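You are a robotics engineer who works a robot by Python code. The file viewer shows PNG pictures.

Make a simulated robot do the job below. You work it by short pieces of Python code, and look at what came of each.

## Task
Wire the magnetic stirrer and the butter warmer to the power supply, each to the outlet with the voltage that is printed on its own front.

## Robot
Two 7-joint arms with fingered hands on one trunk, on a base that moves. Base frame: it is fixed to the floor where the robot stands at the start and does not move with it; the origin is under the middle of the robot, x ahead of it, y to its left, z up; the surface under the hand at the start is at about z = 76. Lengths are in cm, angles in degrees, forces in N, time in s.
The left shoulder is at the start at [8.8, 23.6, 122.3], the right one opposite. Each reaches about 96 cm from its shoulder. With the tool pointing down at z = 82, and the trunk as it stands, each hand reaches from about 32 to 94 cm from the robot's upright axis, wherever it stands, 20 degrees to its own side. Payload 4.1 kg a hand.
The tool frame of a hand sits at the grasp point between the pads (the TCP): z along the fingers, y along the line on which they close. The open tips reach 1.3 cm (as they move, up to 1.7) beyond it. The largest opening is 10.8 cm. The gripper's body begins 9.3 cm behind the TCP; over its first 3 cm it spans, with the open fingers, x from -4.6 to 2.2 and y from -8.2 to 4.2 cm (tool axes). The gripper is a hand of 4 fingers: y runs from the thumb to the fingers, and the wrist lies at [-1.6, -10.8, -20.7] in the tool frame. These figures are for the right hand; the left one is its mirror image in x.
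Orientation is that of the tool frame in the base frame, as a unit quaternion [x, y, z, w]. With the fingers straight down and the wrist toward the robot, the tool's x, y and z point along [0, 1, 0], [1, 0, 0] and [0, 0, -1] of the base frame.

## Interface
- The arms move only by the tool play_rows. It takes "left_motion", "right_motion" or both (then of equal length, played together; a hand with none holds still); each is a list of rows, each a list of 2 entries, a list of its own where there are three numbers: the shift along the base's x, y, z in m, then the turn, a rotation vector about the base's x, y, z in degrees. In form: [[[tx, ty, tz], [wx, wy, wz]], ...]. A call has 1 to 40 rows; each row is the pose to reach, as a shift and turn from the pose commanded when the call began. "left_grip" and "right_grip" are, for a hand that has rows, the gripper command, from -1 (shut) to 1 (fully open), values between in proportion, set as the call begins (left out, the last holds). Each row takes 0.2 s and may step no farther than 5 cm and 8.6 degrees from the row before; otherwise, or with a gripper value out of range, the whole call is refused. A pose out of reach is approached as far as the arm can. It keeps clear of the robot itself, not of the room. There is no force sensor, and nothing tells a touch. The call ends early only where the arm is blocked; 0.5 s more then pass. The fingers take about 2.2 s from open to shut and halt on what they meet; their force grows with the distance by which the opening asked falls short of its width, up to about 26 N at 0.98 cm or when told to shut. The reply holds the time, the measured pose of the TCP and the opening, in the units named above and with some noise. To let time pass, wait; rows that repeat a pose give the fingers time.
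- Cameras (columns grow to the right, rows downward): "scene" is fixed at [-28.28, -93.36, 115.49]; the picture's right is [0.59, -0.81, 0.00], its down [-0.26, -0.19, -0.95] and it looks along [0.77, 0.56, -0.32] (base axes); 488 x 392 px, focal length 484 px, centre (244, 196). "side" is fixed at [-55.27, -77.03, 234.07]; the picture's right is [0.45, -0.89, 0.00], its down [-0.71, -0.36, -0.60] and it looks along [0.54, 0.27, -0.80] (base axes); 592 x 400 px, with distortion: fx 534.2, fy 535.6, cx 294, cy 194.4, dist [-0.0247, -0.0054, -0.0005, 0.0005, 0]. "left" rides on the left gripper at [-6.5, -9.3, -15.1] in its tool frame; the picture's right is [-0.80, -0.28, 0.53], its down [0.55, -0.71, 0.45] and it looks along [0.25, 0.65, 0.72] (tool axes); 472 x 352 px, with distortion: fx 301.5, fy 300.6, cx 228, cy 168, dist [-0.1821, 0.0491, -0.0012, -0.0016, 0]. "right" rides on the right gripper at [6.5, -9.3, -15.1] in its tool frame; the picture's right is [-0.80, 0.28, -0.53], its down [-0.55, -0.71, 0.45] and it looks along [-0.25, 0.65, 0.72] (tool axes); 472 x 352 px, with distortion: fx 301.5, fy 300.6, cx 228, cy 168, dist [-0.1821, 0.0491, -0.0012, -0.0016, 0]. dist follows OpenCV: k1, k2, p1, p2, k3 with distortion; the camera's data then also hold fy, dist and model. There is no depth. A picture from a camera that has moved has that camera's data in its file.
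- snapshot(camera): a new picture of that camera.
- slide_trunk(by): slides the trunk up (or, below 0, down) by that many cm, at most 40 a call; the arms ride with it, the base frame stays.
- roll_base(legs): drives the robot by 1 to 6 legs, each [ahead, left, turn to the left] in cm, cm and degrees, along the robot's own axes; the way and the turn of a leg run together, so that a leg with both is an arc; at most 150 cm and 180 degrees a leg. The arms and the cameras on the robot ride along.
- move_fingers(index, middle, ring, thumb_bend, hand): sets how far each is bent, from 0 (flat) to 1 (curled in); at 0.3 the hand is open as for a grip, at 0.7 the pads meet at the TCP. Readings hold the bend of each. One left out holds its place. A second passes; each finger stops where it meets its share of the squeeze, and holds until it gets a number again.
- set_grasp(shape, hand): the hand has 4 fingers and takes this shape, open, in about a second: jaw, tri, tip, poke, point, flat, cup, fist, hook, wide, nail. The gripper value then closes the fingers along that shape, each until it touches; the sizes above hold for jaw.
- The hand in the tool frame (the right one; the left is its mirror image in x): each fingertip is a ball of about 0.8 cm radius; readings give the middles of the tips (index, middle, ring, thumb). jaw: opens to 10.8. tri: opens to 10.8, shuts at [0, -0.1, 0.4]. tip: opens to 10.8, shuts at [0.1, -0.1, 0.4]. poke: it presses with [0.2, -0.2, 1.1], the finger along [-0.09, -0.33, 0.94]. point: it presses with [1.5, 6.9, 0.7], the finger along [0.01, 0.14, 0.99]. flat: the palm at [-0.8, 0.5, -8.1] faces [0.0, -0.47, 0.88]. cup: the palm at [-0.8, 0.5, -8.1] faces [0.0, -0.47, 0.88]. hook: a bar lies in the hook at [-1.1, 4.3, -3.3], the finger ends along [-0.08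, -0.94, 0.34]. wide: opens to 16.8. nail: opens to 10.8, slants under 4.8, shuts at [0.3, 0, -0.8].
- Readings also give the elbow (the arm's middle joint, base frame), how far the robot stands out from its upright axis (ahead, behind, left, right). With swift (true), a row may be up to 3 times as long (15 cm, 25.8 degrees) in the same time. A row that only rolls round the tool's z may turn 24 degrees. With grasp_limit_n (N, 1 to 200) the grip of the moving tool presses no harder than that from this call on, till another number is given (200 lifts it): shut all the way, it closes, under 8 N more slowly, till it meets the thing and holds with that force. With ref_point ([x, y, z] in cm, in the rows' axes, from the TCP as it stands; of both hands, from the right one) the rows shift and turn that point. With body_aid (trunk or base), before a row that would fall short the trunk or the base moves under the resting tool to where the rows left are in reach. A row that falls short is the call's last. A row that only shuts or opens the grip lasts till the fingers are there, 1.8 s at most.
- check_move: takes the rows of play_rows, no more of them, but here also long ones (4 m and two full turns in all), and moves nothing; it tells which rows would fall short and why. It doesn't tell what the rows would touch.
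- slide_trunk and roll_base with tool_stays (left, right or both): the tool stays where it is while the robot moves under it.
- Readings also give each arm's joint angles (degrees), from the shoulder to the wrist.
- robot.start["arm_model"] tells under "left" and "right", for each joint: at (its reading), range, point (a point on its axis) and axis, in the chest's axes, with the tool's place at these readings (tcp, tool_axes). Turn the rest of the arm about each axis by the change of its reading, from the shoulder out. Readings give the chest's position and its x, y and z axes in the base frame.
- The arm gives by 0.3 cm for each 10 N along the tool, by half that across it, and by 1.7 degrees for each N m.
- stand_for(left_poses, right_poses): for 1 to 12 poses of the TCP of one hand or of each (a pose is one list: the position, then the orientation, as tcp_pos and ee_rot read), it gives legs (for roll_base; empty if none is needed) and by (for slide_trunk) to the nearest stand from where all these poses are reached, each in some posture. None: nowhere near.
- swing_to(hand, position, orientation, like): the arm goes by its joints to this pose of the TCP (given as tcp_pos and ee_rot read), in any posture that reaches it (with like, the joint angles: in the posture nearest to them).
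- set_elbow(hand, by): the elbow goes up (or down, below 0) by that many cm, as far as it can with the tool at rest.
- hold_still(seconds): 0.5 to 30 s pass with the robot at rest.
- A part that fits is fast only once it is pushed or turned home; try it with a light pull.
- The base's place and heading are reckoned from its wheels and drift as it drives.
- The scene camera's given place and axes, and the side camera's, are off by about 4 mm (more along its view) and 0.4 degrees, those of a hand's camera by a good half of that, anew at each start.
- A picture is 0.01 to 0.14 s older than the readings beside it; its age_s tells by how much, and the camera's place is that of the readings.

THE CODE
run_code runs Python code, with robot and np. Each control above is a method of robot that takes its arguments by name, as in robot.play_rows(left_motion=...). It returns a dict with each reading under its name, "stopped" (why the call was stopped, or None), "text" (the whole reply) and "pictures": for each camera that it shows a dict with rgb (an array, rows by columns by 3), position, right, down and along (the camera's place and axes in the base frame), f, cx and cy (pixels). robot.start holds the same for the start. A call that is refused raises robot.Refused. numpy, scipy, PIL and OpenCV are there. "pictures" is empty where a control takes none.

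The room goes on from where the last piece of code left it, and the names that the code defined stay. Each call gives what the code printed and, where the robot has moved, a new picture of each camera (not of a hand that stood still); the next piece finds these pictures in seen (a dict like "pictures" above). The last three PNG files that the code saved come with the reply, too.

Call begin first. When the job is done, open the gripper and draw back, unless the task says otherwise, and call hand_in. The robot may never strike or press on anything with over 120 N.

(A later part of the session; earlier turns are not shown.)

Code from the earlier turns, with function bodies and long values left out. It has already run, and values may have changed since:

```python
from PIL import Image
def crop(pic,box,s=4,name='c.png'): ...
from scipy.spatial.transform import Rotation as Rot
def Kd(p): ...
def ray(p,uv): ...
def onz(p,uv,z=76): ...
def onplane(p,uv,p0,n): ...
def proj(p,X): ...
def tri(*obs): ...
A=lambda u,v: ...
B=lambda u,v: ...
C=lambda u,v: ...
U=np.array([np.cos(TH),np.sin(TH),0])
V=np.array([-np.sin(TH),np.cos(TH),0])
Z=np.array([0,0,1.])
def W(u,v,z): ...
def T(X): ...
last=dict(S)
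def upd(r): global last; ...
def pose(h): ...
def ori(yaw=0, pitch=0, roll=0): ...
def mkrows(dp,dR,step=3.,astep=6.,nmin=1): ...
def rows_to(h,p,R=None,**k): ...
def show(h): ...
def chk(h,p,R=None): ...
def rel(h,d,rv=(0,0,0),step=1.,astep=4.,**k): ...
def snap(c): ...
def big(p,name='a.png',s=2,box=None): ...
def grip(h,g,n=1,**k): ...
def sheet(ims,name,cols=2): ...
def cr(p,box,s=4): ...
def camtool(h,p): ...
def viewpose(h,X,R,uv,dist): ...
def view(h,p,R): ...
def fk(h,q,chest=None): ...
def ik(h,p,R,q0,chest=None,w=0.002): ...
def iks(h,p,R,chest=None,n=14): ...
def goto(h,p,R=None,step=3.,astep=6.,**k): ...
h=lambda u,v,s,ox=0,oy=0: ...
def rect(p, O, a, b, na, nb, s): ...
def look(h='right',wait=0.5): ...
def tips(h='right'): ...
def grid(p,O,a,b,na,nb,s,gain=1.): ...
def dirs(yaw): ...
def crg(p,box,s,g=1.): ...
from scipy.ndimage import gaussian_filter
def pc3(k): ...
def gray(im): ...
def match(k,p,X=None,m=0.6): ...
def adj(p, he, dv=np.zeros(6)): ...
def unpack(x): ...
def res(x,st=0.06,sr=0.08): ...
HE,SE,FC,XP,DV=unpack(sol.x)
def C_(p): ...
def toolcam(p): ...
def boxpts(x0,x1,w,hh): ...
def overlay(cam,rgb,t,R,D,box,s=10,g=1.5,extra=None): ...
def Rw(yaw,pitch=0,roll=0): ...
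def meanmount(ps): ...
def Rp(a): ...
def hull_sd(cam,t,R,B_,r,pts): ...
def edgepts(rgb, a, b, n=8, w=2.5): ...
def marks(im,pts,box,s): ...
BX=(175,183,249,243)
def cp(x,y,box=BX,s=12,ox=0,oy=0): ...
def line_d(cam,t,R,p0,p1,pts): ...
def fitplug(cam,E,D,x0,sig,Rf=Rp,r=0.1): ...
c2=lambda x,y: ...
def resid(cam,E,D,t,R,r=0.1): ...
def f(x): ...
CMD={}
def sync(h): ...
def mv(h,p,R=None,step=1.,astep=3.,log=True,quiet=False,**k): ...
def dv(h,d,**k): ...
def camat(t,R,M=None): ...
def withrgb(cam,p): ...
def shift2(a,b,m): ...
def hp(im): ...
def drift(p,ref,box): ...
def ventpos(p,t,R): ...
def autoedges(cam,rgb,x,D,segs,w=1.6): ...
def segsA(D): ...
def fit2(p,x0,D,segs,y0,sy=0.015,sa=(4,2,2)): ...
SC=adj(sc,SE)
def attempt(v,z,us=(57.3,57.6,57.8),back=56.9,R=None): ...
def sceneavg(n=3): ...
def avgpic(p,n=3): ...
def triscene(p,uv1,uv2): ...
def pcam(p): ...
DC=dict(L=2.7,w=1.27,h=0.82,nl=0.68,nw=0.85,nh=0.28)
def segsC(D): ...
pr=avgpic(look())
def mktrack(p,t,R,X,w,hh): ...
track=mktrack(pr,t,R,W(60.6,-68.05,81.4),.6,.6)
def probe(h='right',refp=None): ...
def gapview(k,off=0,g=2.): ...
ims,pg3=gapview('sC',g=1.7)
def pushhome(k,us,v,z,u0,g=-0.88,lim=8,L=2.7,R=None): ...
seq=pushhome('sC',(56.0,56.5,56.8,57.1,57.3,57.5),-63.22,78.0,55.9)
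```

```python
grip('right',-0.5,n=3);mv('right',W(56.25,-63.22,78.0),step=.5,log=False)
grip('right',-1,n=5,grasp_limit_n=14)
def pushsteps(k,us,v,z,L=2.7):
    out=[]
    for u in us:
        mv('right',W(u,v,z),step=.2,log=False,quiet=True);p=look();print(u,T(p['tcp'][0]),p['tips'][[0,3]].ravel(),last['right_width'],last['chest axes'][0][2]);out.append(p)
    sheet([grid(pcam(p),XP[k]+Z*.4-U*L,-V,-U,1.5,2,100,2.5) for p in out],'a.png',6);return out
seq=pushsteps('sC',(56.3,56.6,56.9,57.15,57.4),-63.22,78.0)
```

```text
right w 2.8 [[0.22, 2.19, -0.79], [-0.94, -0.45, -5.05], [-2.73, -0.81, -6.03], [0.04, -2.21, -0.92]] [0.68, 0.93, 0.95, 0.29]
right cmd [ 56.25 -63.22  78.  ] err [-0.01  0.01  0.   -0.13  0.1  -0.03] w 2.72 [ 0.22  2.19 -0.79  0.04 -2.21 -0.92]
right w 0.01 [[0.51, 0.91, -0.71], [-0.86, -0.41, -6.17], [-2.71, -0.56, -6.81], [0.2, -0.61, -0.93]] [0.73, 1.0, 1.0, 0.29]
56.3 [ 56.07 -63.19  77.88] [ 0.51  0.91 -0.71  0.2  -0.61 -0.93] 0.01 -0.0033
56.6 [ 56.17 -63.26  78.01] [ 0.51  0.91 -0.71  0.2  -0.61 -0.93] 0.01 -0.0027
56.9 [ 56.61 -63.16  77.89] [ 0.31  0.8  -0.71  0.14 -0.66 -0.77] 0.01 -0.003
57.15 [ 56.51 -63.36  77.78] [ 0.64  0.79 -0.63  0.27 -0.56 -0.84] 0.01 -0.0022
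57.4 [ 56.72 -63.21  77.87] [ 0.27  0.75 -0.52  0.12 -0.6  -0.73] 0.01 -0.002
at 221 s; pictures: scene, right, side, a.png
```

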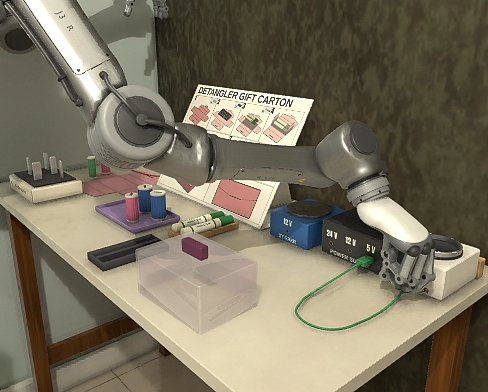

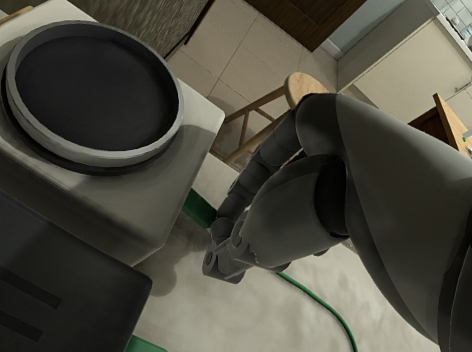

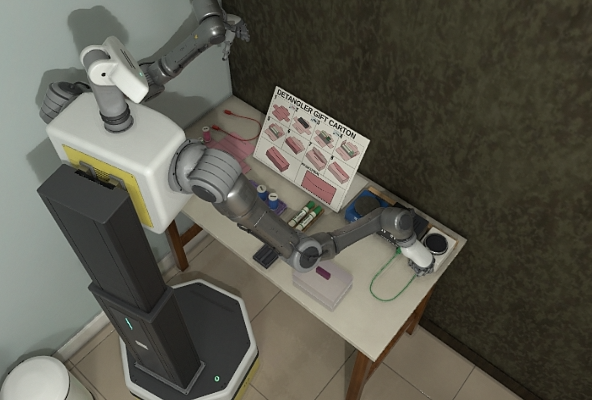

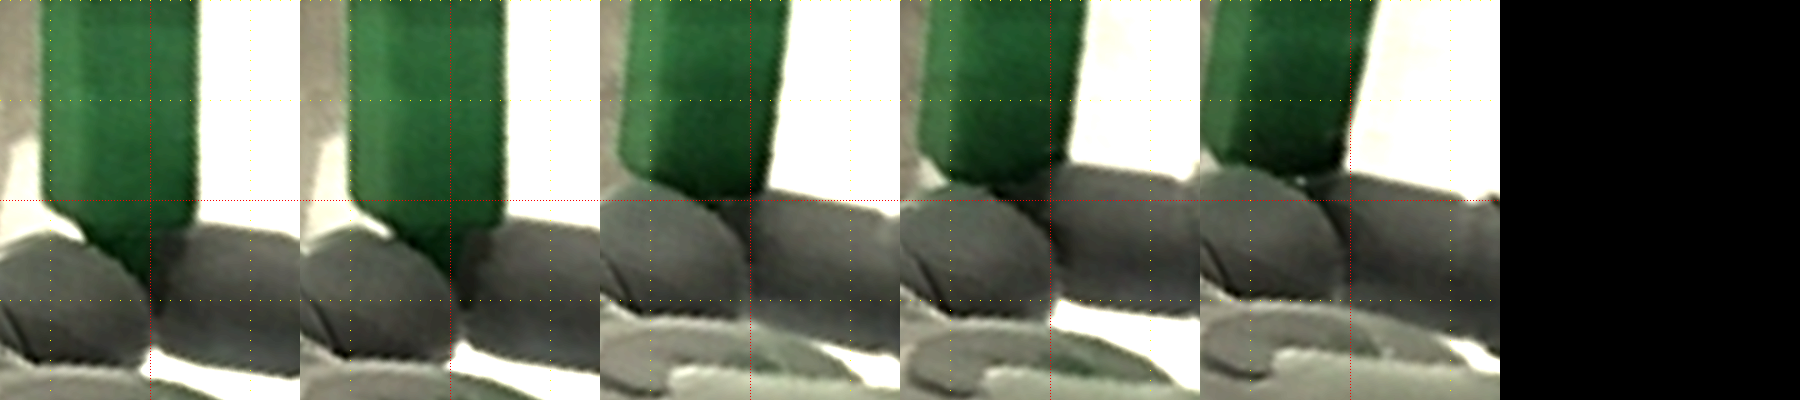

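```python
mv('right',W(56.7,-63.22,77.9),step=.3,log=False)
grip('right',-0.4,n=4)
dv('right',(-0.8,0,0.3),step=.5);dv('right',(-0.5,0,3.3),step=1)
mv('right',W(53.4,-63.6,81.5),ori(-90,0))
ims,pg4=gapview('sC',g=1.7)
mv('right',W(53.4,-59,90),step=2);avg=sceneavg();c=proj(SC,XP['sC']-U)[0].round().astype(int)
sheet(ims+[overlay(SC,avg,XP['sC'],Rw(-.4),DC,(c[0]-20,c[1]-15,c[0]+20,c[1]+15),19,1.1),Image.fromarray(avg).crop((340,220,488,320)).resize((740,500),Image.BICUBIC)],'a.png')
```

```text
right cmd [ 56.7  -63.22  77.9 ] err [-0.11  0.11  0.   -0.1  -0.13 -0.25] w 0.01 [ 0.27  0.75 -0.52  0.12 -0.6  -0.73]
right w 3.29 [[0.07, 2.35, -0.7], [-0.85, -0.33, -5.1], [-2.63, -0.84, -6.05], [-0.08, -2.52, -0.83]] [0.65, 0.93, 0.95, 0.29]
right cmd [ 55.9  -63.22  78.2 ] err [-0.2  -0.02  0.08 -0.1  -0.13 -0.25] w 3.29 [ 0.07  2.35 -0.7  -0.08 -2.52 -0.83]
right cmd [ 55.4  -63.22  81.5 ] err [-0.15 -0.06  0.09  0.03 -0.23 -0.25] w 3.29 [ 0.07  2.35 -0.7  -0.08 -2.52 -0.83]
right cmd [ 53.4 -63.6  81.5] err [-0.1   0.01  0.03 -0.11 -0.01 -0.1 ] w 3.29 [ 0.07  2.35 -0.7  -0.08 -2.52 -0.83]
right cmd [ 53.4 -59.   90. ] err [-0.12  0.13  0.05 -0.21 -0.14 -0.1 ] w 3.29 [ 0.07  2.35 -0.7  -0.08 -2.52 -0.83]
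at 230 s; pictures: scene, right, side, a.png
```

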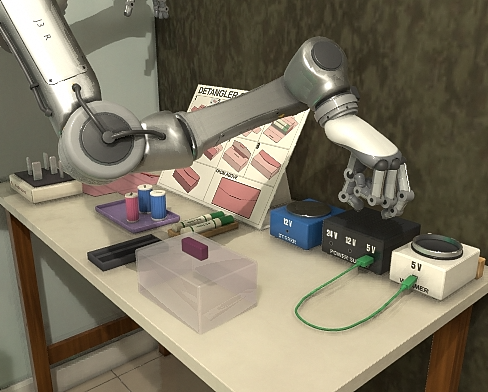

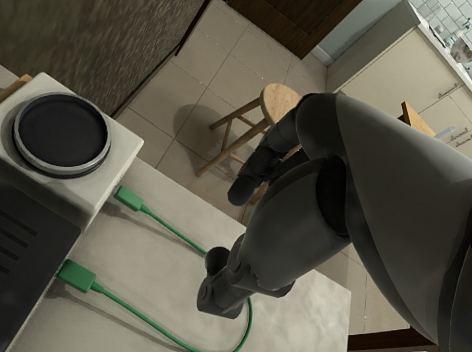

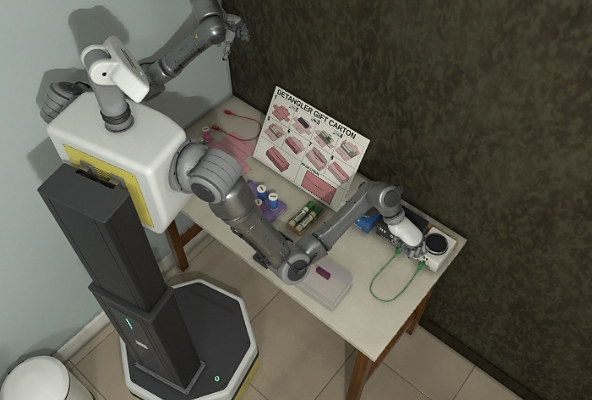

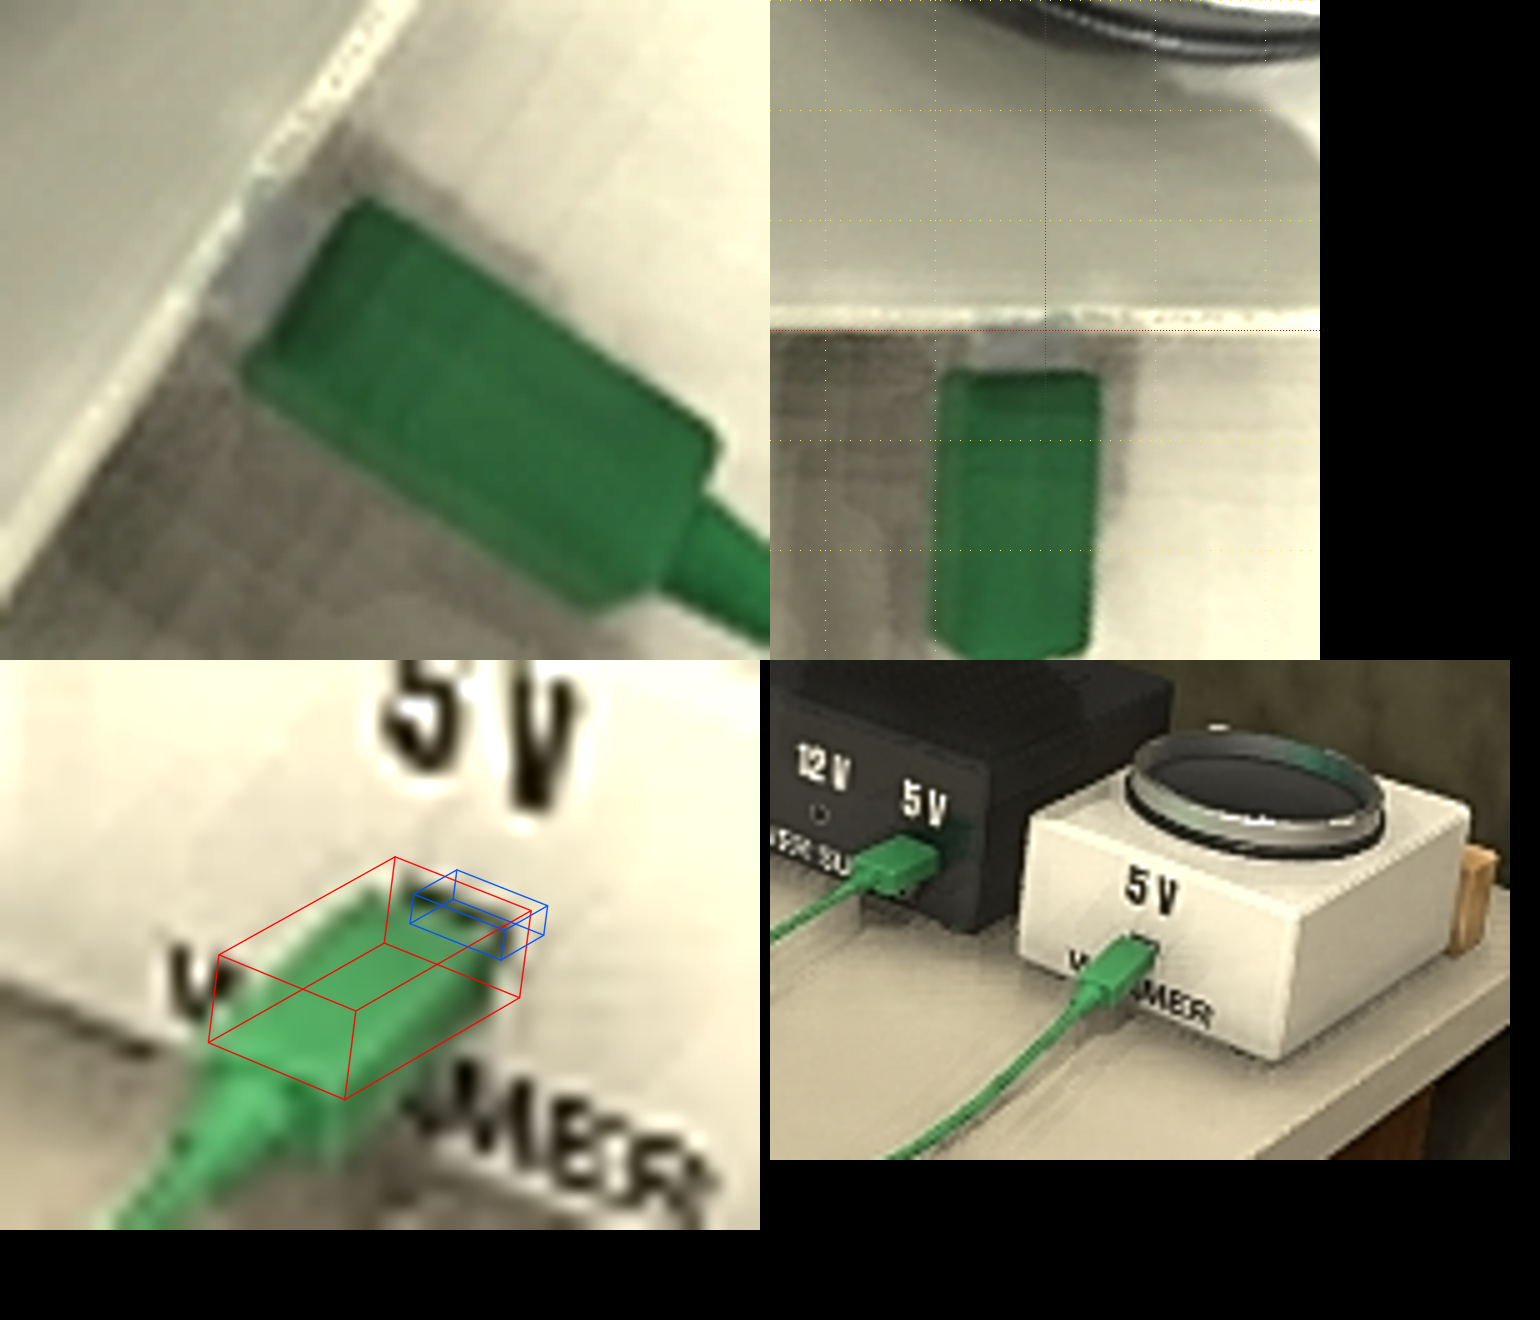

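```python
upd(robot.set_grasp(shape='tip',hand='right'));grip('right',-0.45,n=4)
mv('right',W(55,-63.3,85),ori(-90.3,25),step=1.5,astep=5);q1=avgpic(look())
mv('right',W(57.5,-63.3,82),step=1);q2=avgpic(look())
def near(p,X,s=11,g=1.7,hw=35,hh=30):
    c=proj(pcam(p),X)[0].round().astype(int);return (c[0]-hw,c[1]-hh,c[0]+hw,c[1]+hh)
Rg=Rw(-.4,8);tg=XP['sC']-Rg.apply([.4,0,0])
sheet([overlay(pcam(p),p['rgb'],tg,Rg,DC,near(p,XP['sC']-U*1.3),10,1.7) for p in (pg4,q1,q2)]+[overlay(SC,avg,tg,Rg,DC,(c[0]-20,c[1]-15,c[0]+20,c[1]+15),17,1.1)],'a.png')
print(tips())
```

```text
right w 3.15 [[0.07, 2.4, 0.38], [-0.85, -0.33, -5.1], [-2.63, -0.84, -6.05], [0.0, -2.39, 0.35]] [0.59, 0.93, 0.95, 0.58]
right cmd [ 55.  -63.3  85. ] err [-0.14  0.04  0.11 -0.09  0.11 -0.13] w 3.15 [ 0.07  2.4   0.38  0.   -2.39  0.35]
right cmd [ 57.5 -63.3  82. ] err [-0.16 -0.1   0.04 -0.09  0.11 -0.13] w 3.15 [ 0.07  2.4   0.38  0.   -2.39  0.35]
[[ 57.51 -65.8   81.77]
 [ 54.39 -63.03  86.35]
 [ 52.38 -62.51  86.46]
 [ 57.47 -61.    81.76]]
at 237 s; pictures: scene, right, side, a.png
```

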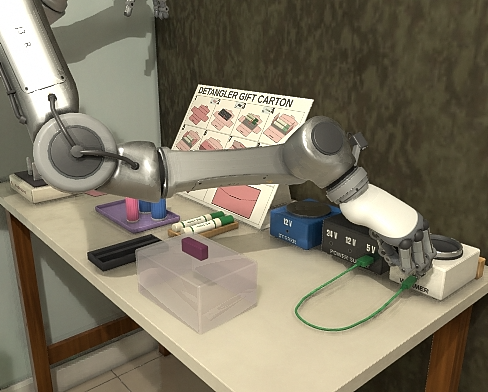

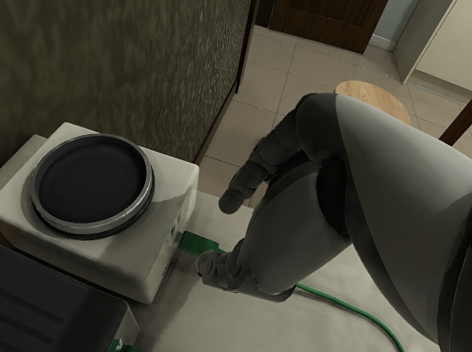

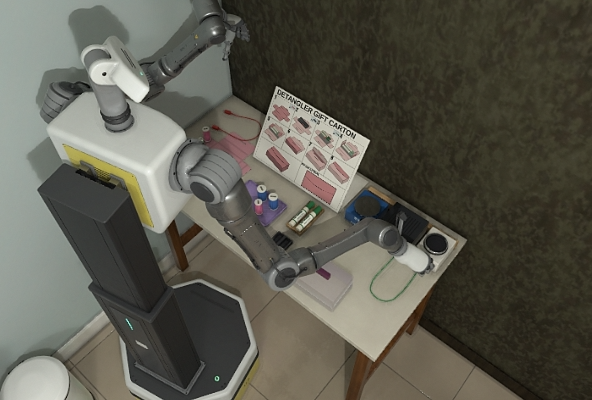

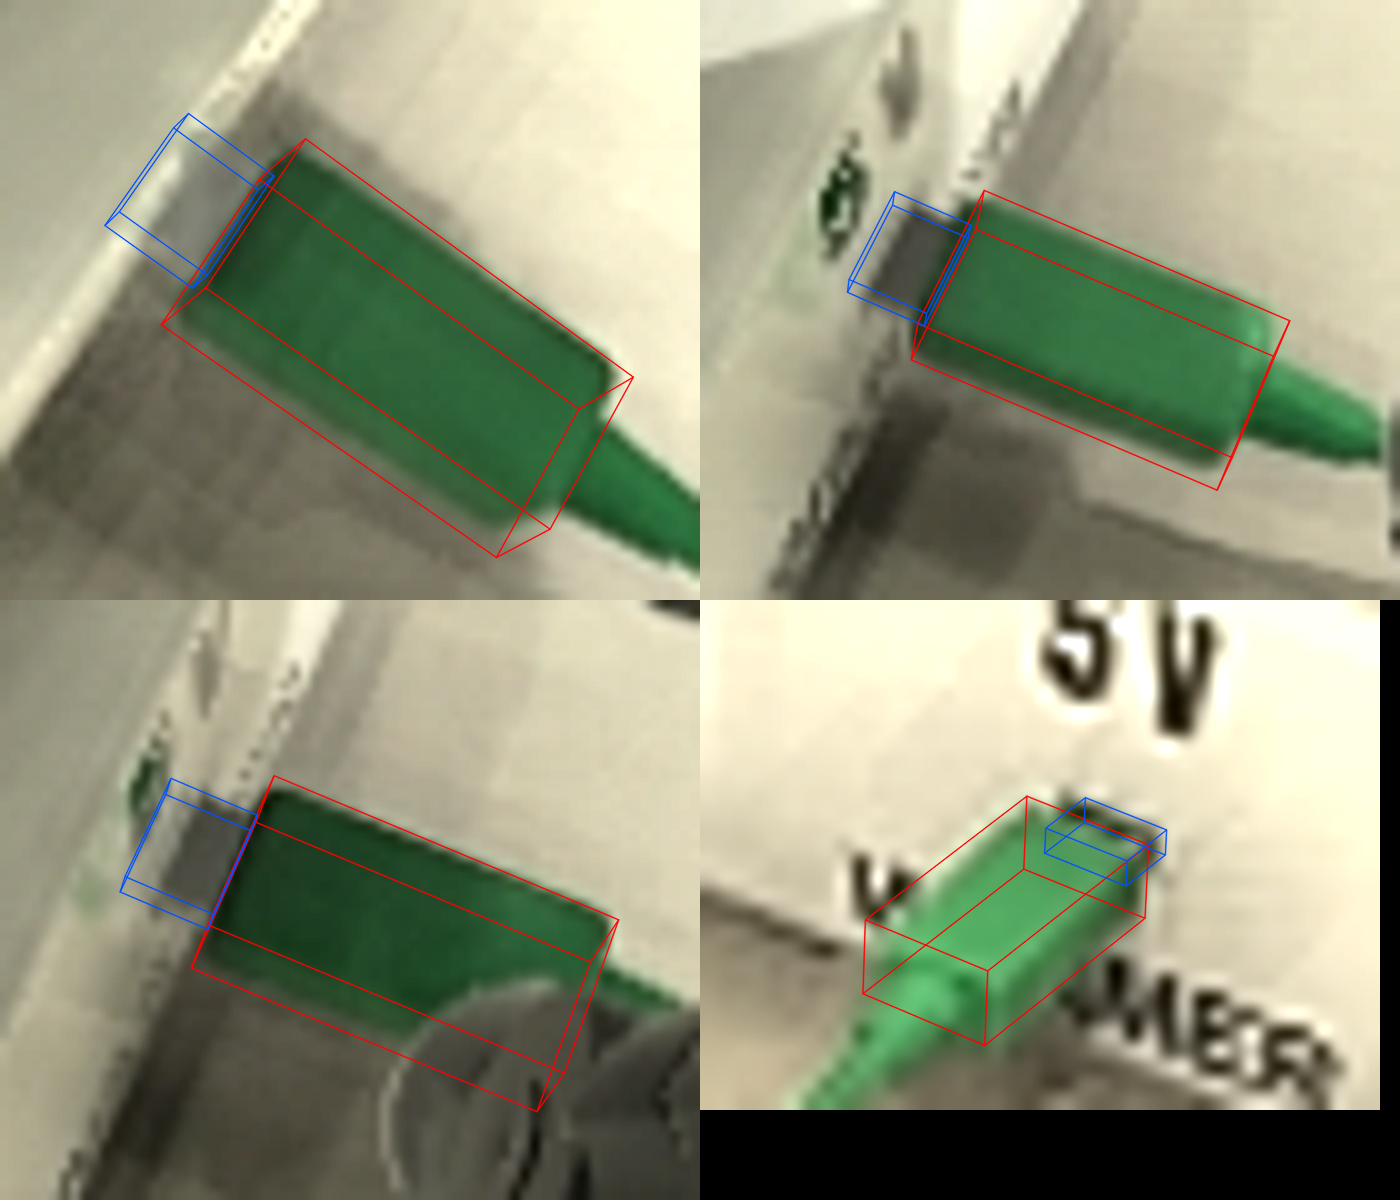

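```python
mv('right',W(58.0,-63.33,81),ori(-89.5,30));mv('right',W(58.27,-63.33,78.65),step=.6)
q3=look()
grip('right',-1,n=4,grasp_limit_n=6);q4=look();print(tips()[[0,3]])
def swing(h,piv,rv,n=4,**k):
    p,R=CMD[h];dR=Rot.from_rotvec(W(*rv),degrees=True);return mv(h,piv+dR.apply(p-piv),dR*R,astep=np.linalg.norm(rv)/n+1e-6,**k)
swing('right',XP['sC']+W(.13,.03,-.07),(0,9.5,-1),log=False);q5=look();print(tips()[[0,3]])
BX2=(168,185,248,250)
def wv(p,k,D,gap=0.,g=2.,box=None,s=10): return overlay(pcam(p),p['rgb'],XP[k]-U*gap,Rw(-.4),D,box or BX2,s,g)
avg=sceneavg()
sheet([crg(q3,BX2,10,2),crg(q4,BX2,10,2),wv(q5,'sC',DC,.4),overlay(SC,avg,XP['sC']-U*.4,Rw(-.4),DC,(c[0]-20,c[1]-15,c[0]+20,c[1]+15),19,1.3)],'a.png')
```

```text
right cmd [ 58.   -63.33  81.  ] err [-0.1   0.06  0.05  0.28  0.17 -0.14] w 3.15 [ 0.07  2.4   0.38  0.   -2.39  0.35]
right cmd [ 58.27 -63.33  78.65] err [-0.1  -0.04  0.03  0.04  0.03 -0.09] w 3.15 [ 0.07  2.4   0.38  0.   -2.39  0.35]
right w 1.0 [[0.07, 1.1, 0.43], [-0.92, -0.25, -6.11], [-2.63, -0.65, -6.94], [0.01, -1.32, 0.21]] [0.67, 0.99, 1.0, 0.66]
[[ 58.34 -64.44  78.25]
 [ 58.17 -62.02  78.42]]
right cmd [ 58.29 -63.29  79.03] err [-0.3   0.13 -0.09 -0.08  0.07 -0.29] w 1.0 [ 0.07  1.1   0.43  0.01 -1.32  0.21]
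[[ 58.21 -64.26  78.56]
 [ 58.11 -61.84  78.74]]
at 244 s; pictures: scene, right, side, a.png
```

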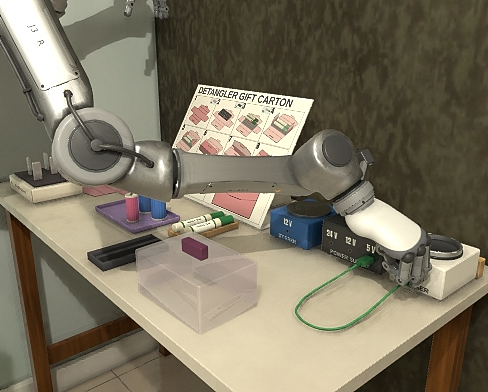

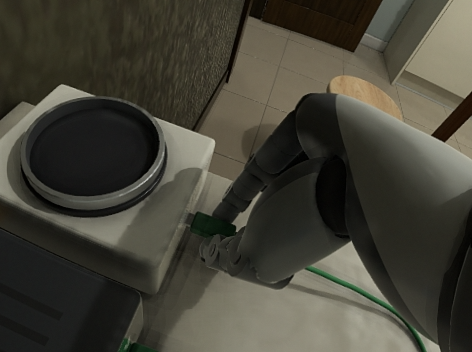

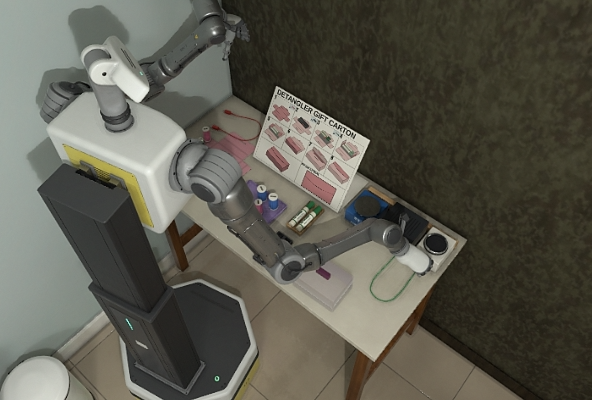

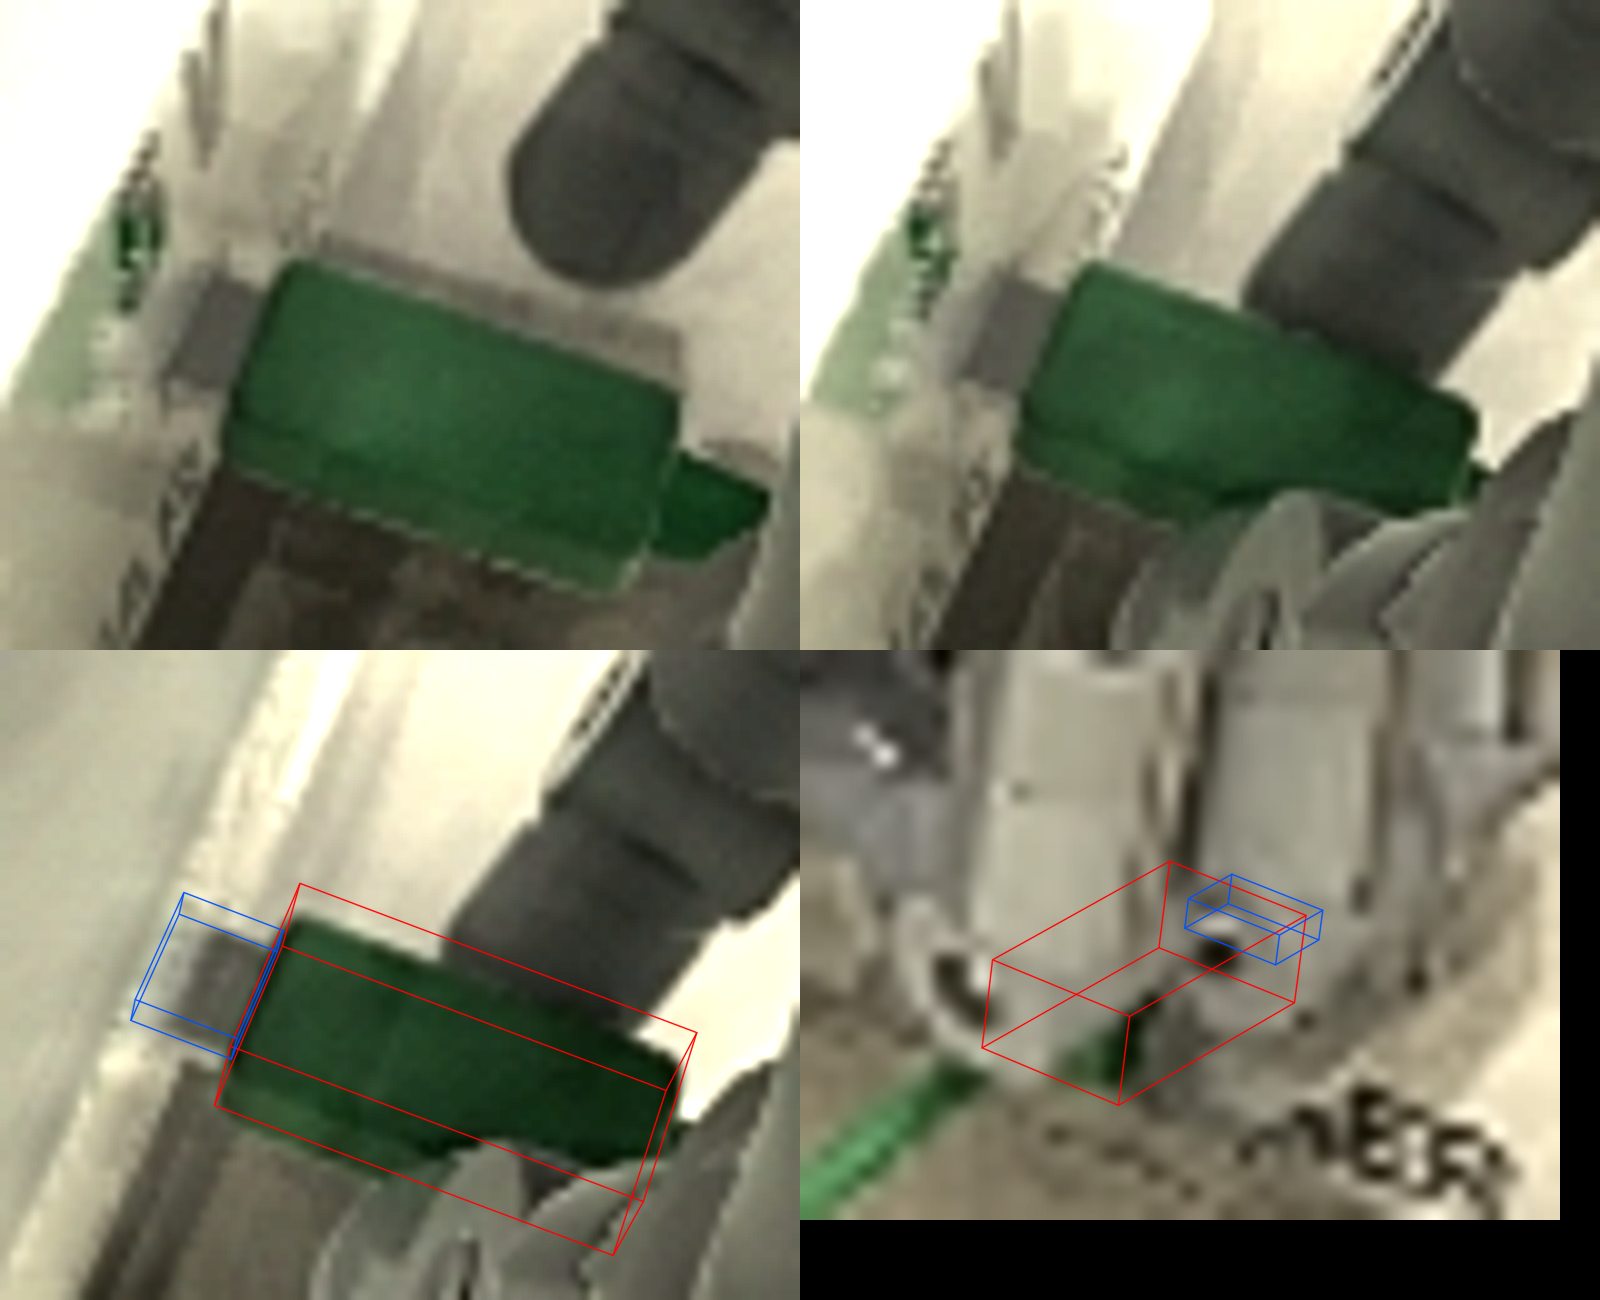

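```python
grip('right',-1,n=4,grasp_limit_n=18);seq=[look()]
p0=CMD['right'][0].copy()
for d in (0.15,0.3,0.45):
    mv('right',p0+W(d,-.05,0),step=.2,log=False);seq.append(look());print(last['chest axes'][0][2])
sheet([crg(p,BX2,10,2) for p in seq],'a.png')
```

```text
right w 0.88 [[0.1, 0.96, 0.4], [-0.9, -0.19, -6.28], [-2.74, -0.39, -7.05], [0.03, -1.26, 0.19]] [0.67, 1.0, 1.0, 0.65]
right cmd [ 58.44 -63.34  79.03] err [-0.39  0.14 -0.1   0.05  0.08 -0.38] w 0.82 [ 0.1   0.96  0.4  -0.02 -1.29  0.27]
-0.0028
right cmd [ 58.59 -63.34  79.03] err [-0.43 -0.19  0.04 -0.07 -0.04 -0.28] w 0.82 [ 0.1   0.96  0.4   0.03 -1.3   0.17]
-0.0027
right cmd [ 58.74 -63.34  79.03] err [-0.48 -0.05  0.05 -0.11  0.29 -0.29] w 0.82 [ 0.1   0.96  0.4   0.03 -1.3   0.17]
-0.0024
at 249 s; pictures: scene, side, a.png
```

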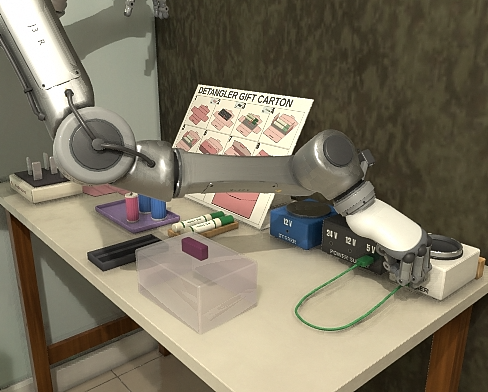

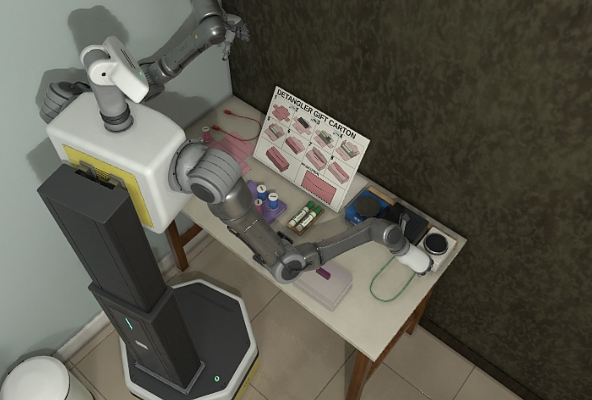

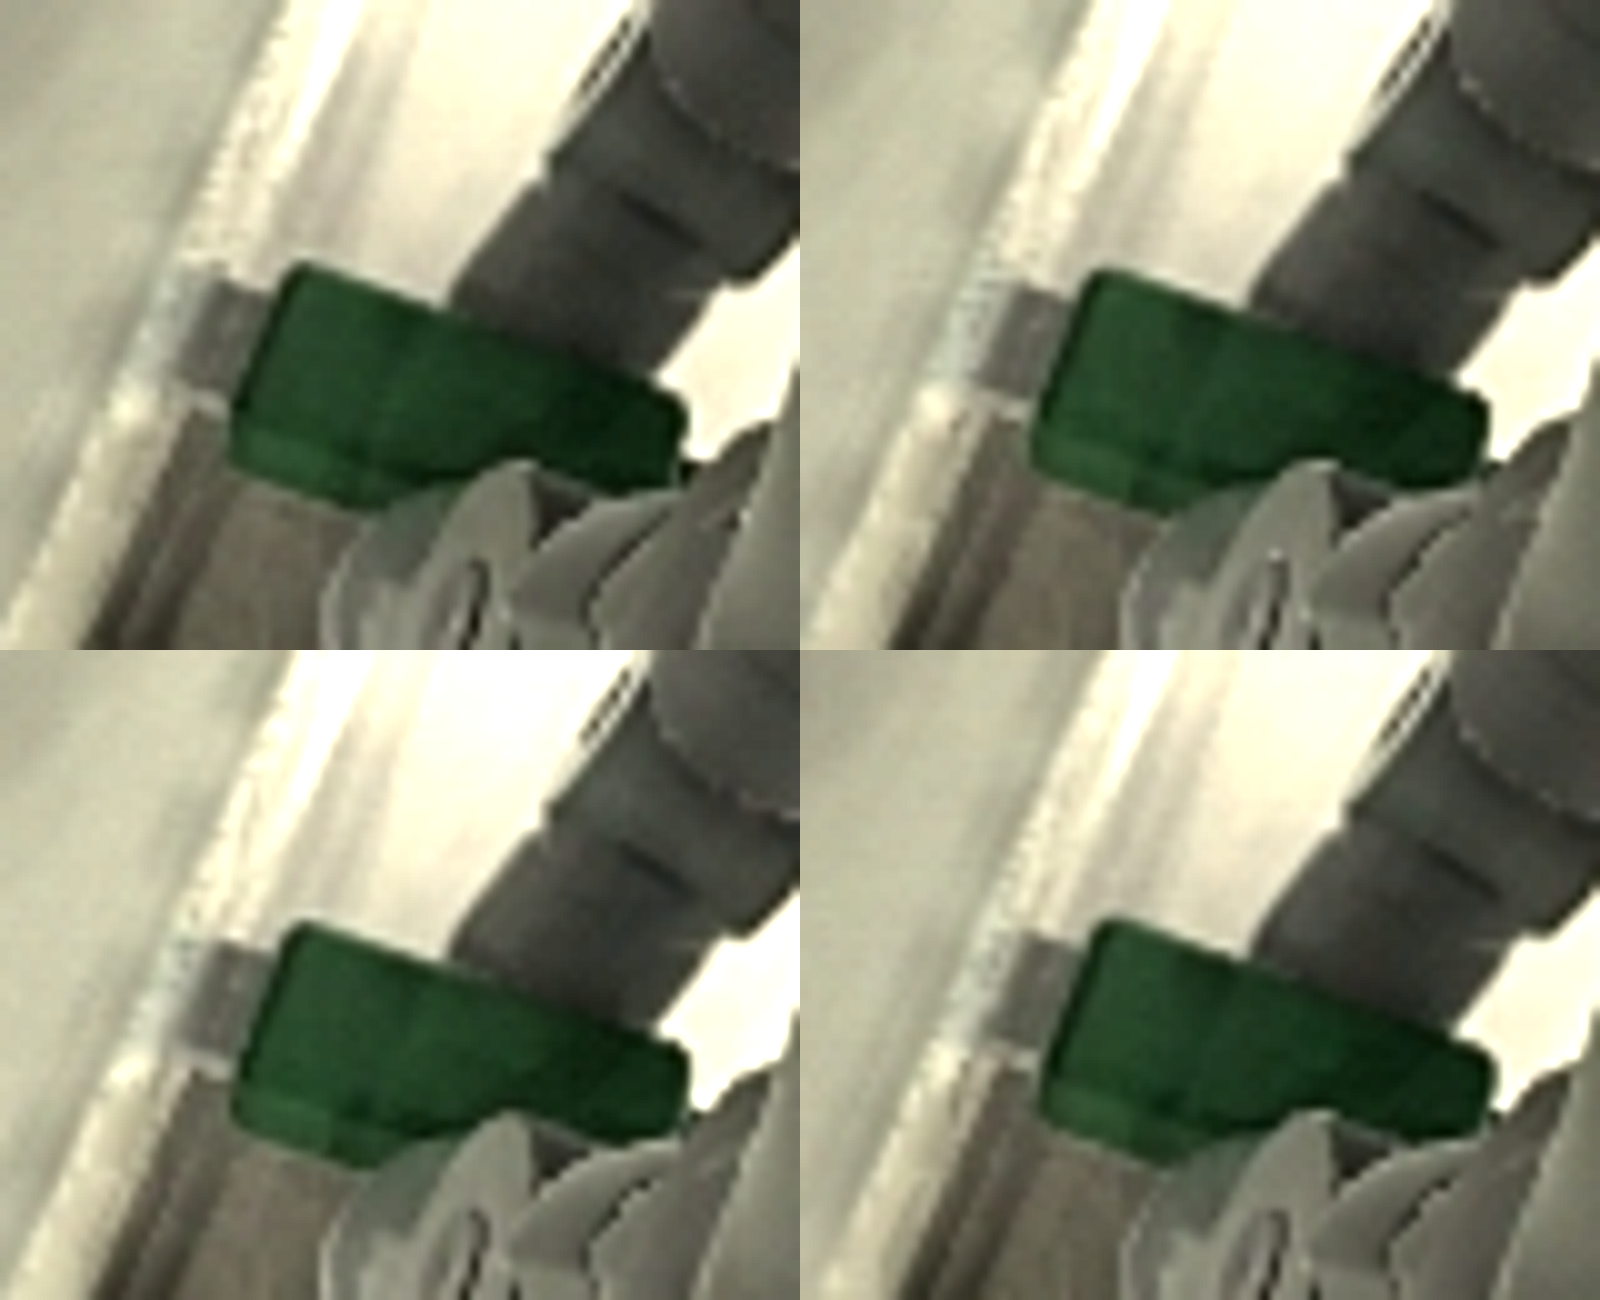

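```python
def gapof(p,box=None):
    # gap along the plug between the face's line and the green shoulder, in a top view laid through the nose's top
    im=rect(pcam(p),XP['sC']+Z*.14,-V,-U,.25,1.0,100).astype(float).mean(1)
    gr=im[:,1]-(im[:,0]+im[:,2])/2;lum=im.mean(1)
    d=np.gradient(gaussian_filter(lum,2));a=np.argmin(d[60:125])+60
    g=np.gradient(gaussian_filter(gr,2));b=np.argmax(g[a-5:180])+a-5
    return (a-100)/100,(b-a)/100
print([gapof(p) for p in [q5]+seq])
seq=[];pl=CMD['right'][0].copy()
for dy,dz in [(0,-.1),(0,-.2),(.1,-.12),(-.1,-.12),(0,-.12)]:
    mv('right',pl+W(0,dy,dz),step=.2,log=False);seq.append(look());print('   gap',gapof(seq[-1]),last['chest axes'][0][2])
sheet([crg(p,BX2,7,2) for p in seq],'a.png',3)
```

```text
[(np.float64(-0.03), np.float64(0.41)), (np.float64(-0.04), np.float64(0.44)), (np.float64(-0.03), np.float64(0.43)), (np.float64(-0.12), np.float64(0.43)), (np.float64(-0.12), np.float64(0.37))]
right cmd [ 58.74 -63.34  78.93] err [-0.49  0.   -0.07 -0.11  0.29 -0.29] w 0.82 [ 0.1   0.96  0.4   0.03 -1.3   0.17]
   gap (np.float64(-0.15), np.float64(0.49)) -0.0024
right cmd [ 58.74 -63.34  78.83] err [-0.45 -0.03  0.06 -0.11  0.29 -0.29] w 0.83 [ 0.1   0.96  0.4   0.03 -1.3   0.17]
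   gap (np.float64(-0.07), np.float64(0.37)) -0.0023
right cmd [ 58.74 -63.24  78.91] err [-0.43 -0.18  0.03 -0.11  0.29 -0.29] w 0.83 [ 0.1   0.96  0.4   0.03 -1.3   0.17]
   gap (np.float64(-0.08), np.float64(0.36)) -0.0023
right cmd [ 58.74 -63.44  78.91] err [-0.48  0.02  0.04  0.02  0.19 -0.27] w 0.83 [ 0.1   0.96  0.4  -0.07 -1.34  0.15]
   gap (np.float64(-0.1), np.float64(0.39)) -0.0024
right cmd [ 58.74 -63.34  78.91] err [-0.48 -0.06  0.06  0.04  0.19 -0.38] w 0.86 [ 0.1   0.96  0.4  -0.07 -1.34  0.15]
   gap (np.float64(0.24), np.float64(-0.05)) -0.0023
at 256 s; pictures: scene, side, a.png
```

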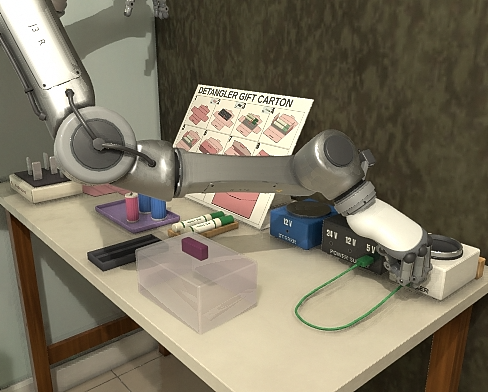

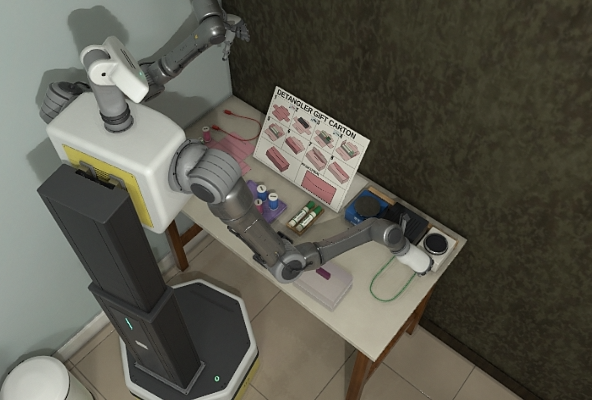

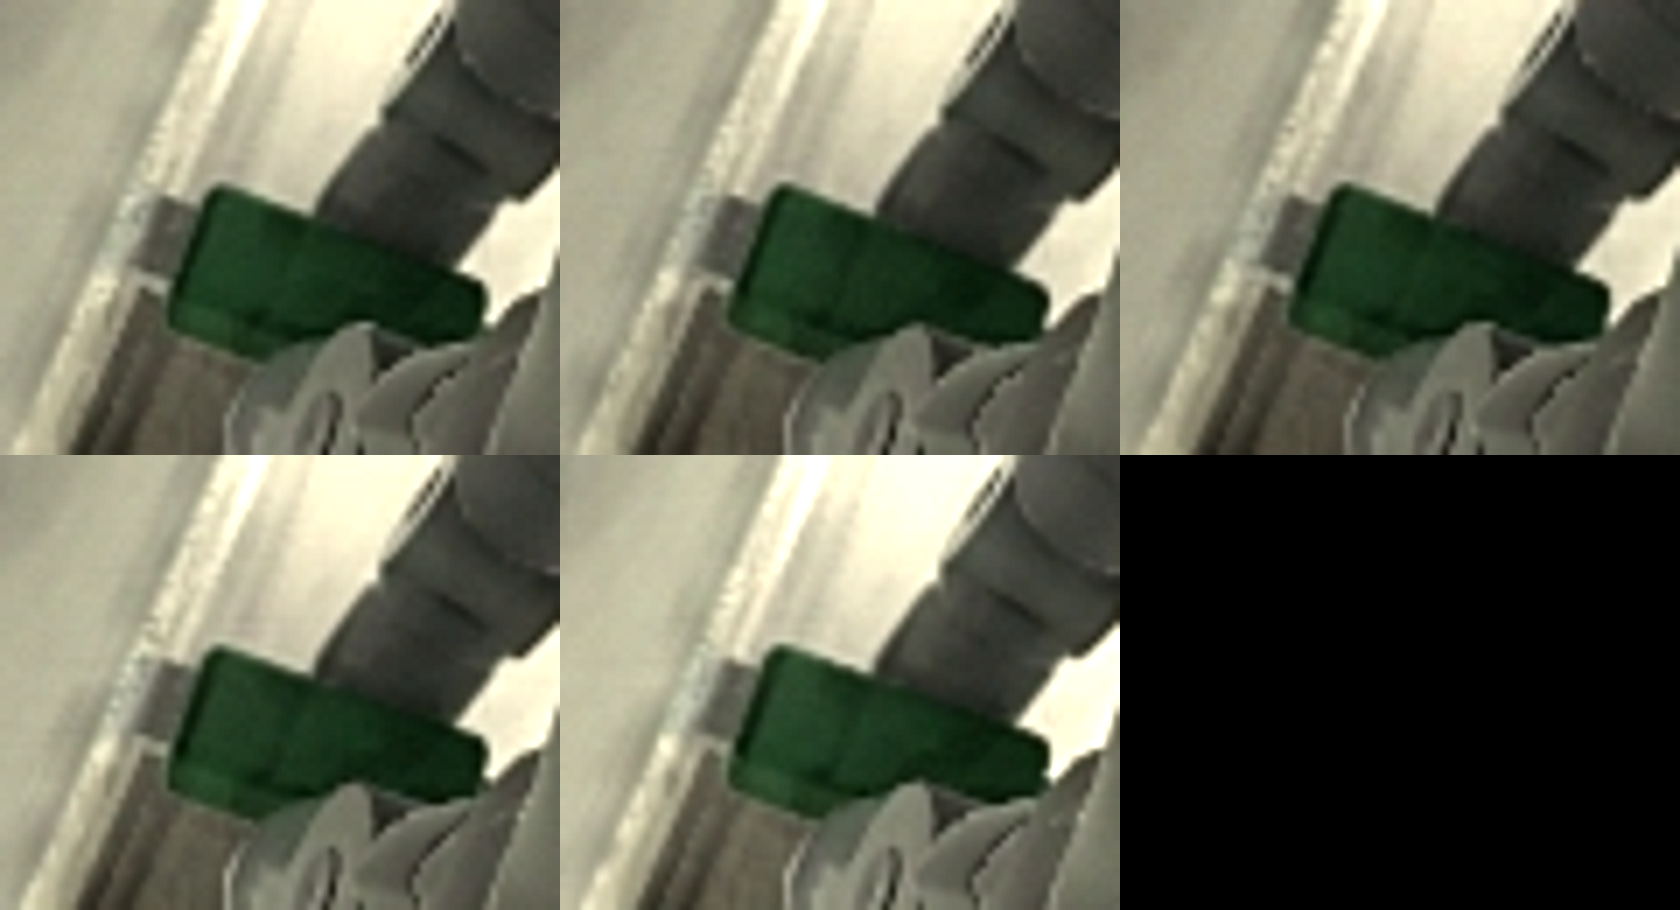

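```python
grip('right',-1,n=4,grasp_limit_n=26);seq=[look()]
pl=CMD['right'][0].copy()
for d in (.12,.24):
    mv('right',pl+W(d,0.03,-.03),step=.2,log=False);seq.append(look());print('   gap',gapof(seq[-1]),last['chest axes'][0][2])
sheet([crg(p,BX2,7,2) for p in seq],'a.png',3)
```

```text
right w 0.71 [[0.1, 0.96, 0.4], [-0.9, -0.19, -6.28], [-2.74, -0.39, -7.05], [-0.07, -1.34, 0.15]] [0.68, 1.0, 1.0, 0.65]
right cmd [ 58.86 -63.31  78.88] err [-0.58 -0.07  0.03  0.04  0.19 -0.38] w 0.71 [ 0.1   0.96  0.4  -0.07 -1.34  0.15]
   gap (np.float64(-0.05), np.float64(0.31)) -0.0022
right cmd [ 58.98 -63.31  78.88] err [-0.4  -0.14 -0.02  0.04  0.19 -0.38] w 0.71 [ 0.1   0.96  0.4  -0.07 -1.34  0.15]
   gap (np.float64(-0.01), np.float64(0.43)) -0.0024
at 260 s; pictures: scene, side, a.png
```

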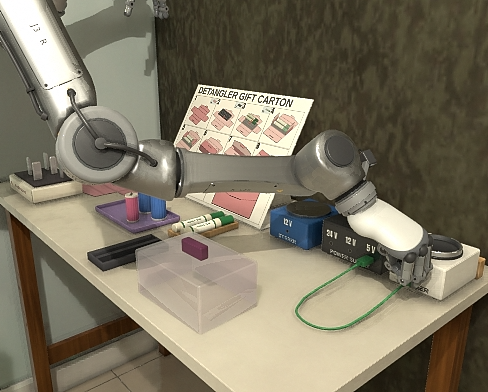

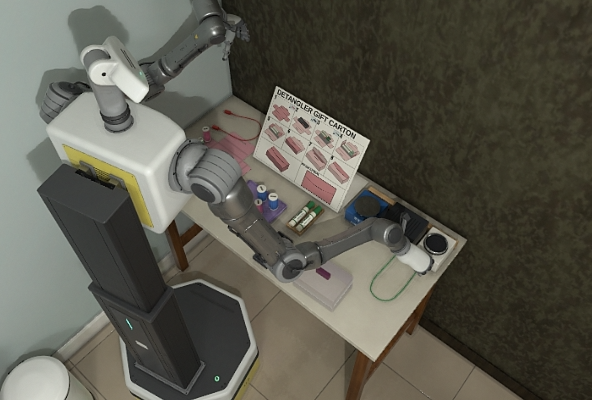

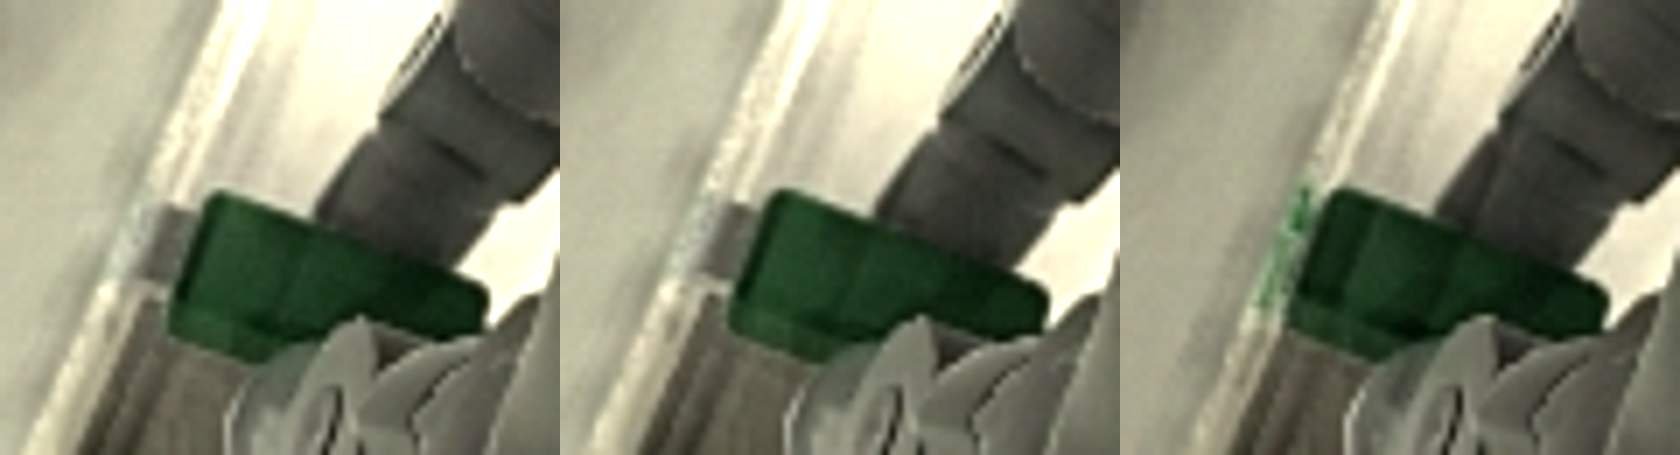

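```python
mv('right',pl+W(.4,0.03,-.03),step=.2,log=False);seq=[look()]
mv('right',pl+W(.52,0.03,-.03),step=.2,log=False);seq.append(look())
mv('right',pl+W(0.0,0.03,-.03),step=.2,log=False);seq.append(look())
mv('right',pl+W(-.15,0.03,-.03),step=.2,log=False);seq.append(look());print(last['chest axes'][0][2])
sheet([crg(p,BX2,10,2) for p in seq],'a.png',2)
```

```text
right cmd [ 59.14 -63.31  78.88] err [-0.48 -0.06  0.04 -0.05  0.18 -0.51] w 0.71 [ 0.1   0.96  0.4  -0.07 -1.34  0.15]
right cmd [ 59.26 -63.31  78.88] err [-0.51  0.03  0.01  0.04  0.19 -0.38] w 0.71 [ 0.1   0.96  0.4  -0.07 -1.34  0.15]
right cmd [ 58.74 -63.31  78.88] err [-0.06  0.07  0.08 -0.15 -0.17 -0.41] w 0.7 [ 0.1   0.96  0.4  -0.02 -1.14  0.2 ]
right cmd [ 58.59 -63.31  78.88] err [ 0.04 -0.01  0.07 -0.15 -0.17 -0.41] w 0.69 [ 0.1   0.96  0.4  -0.02 -1.14  0.2 ]
-0.0034
at 265 s; pictures: scene, side, a.png
```

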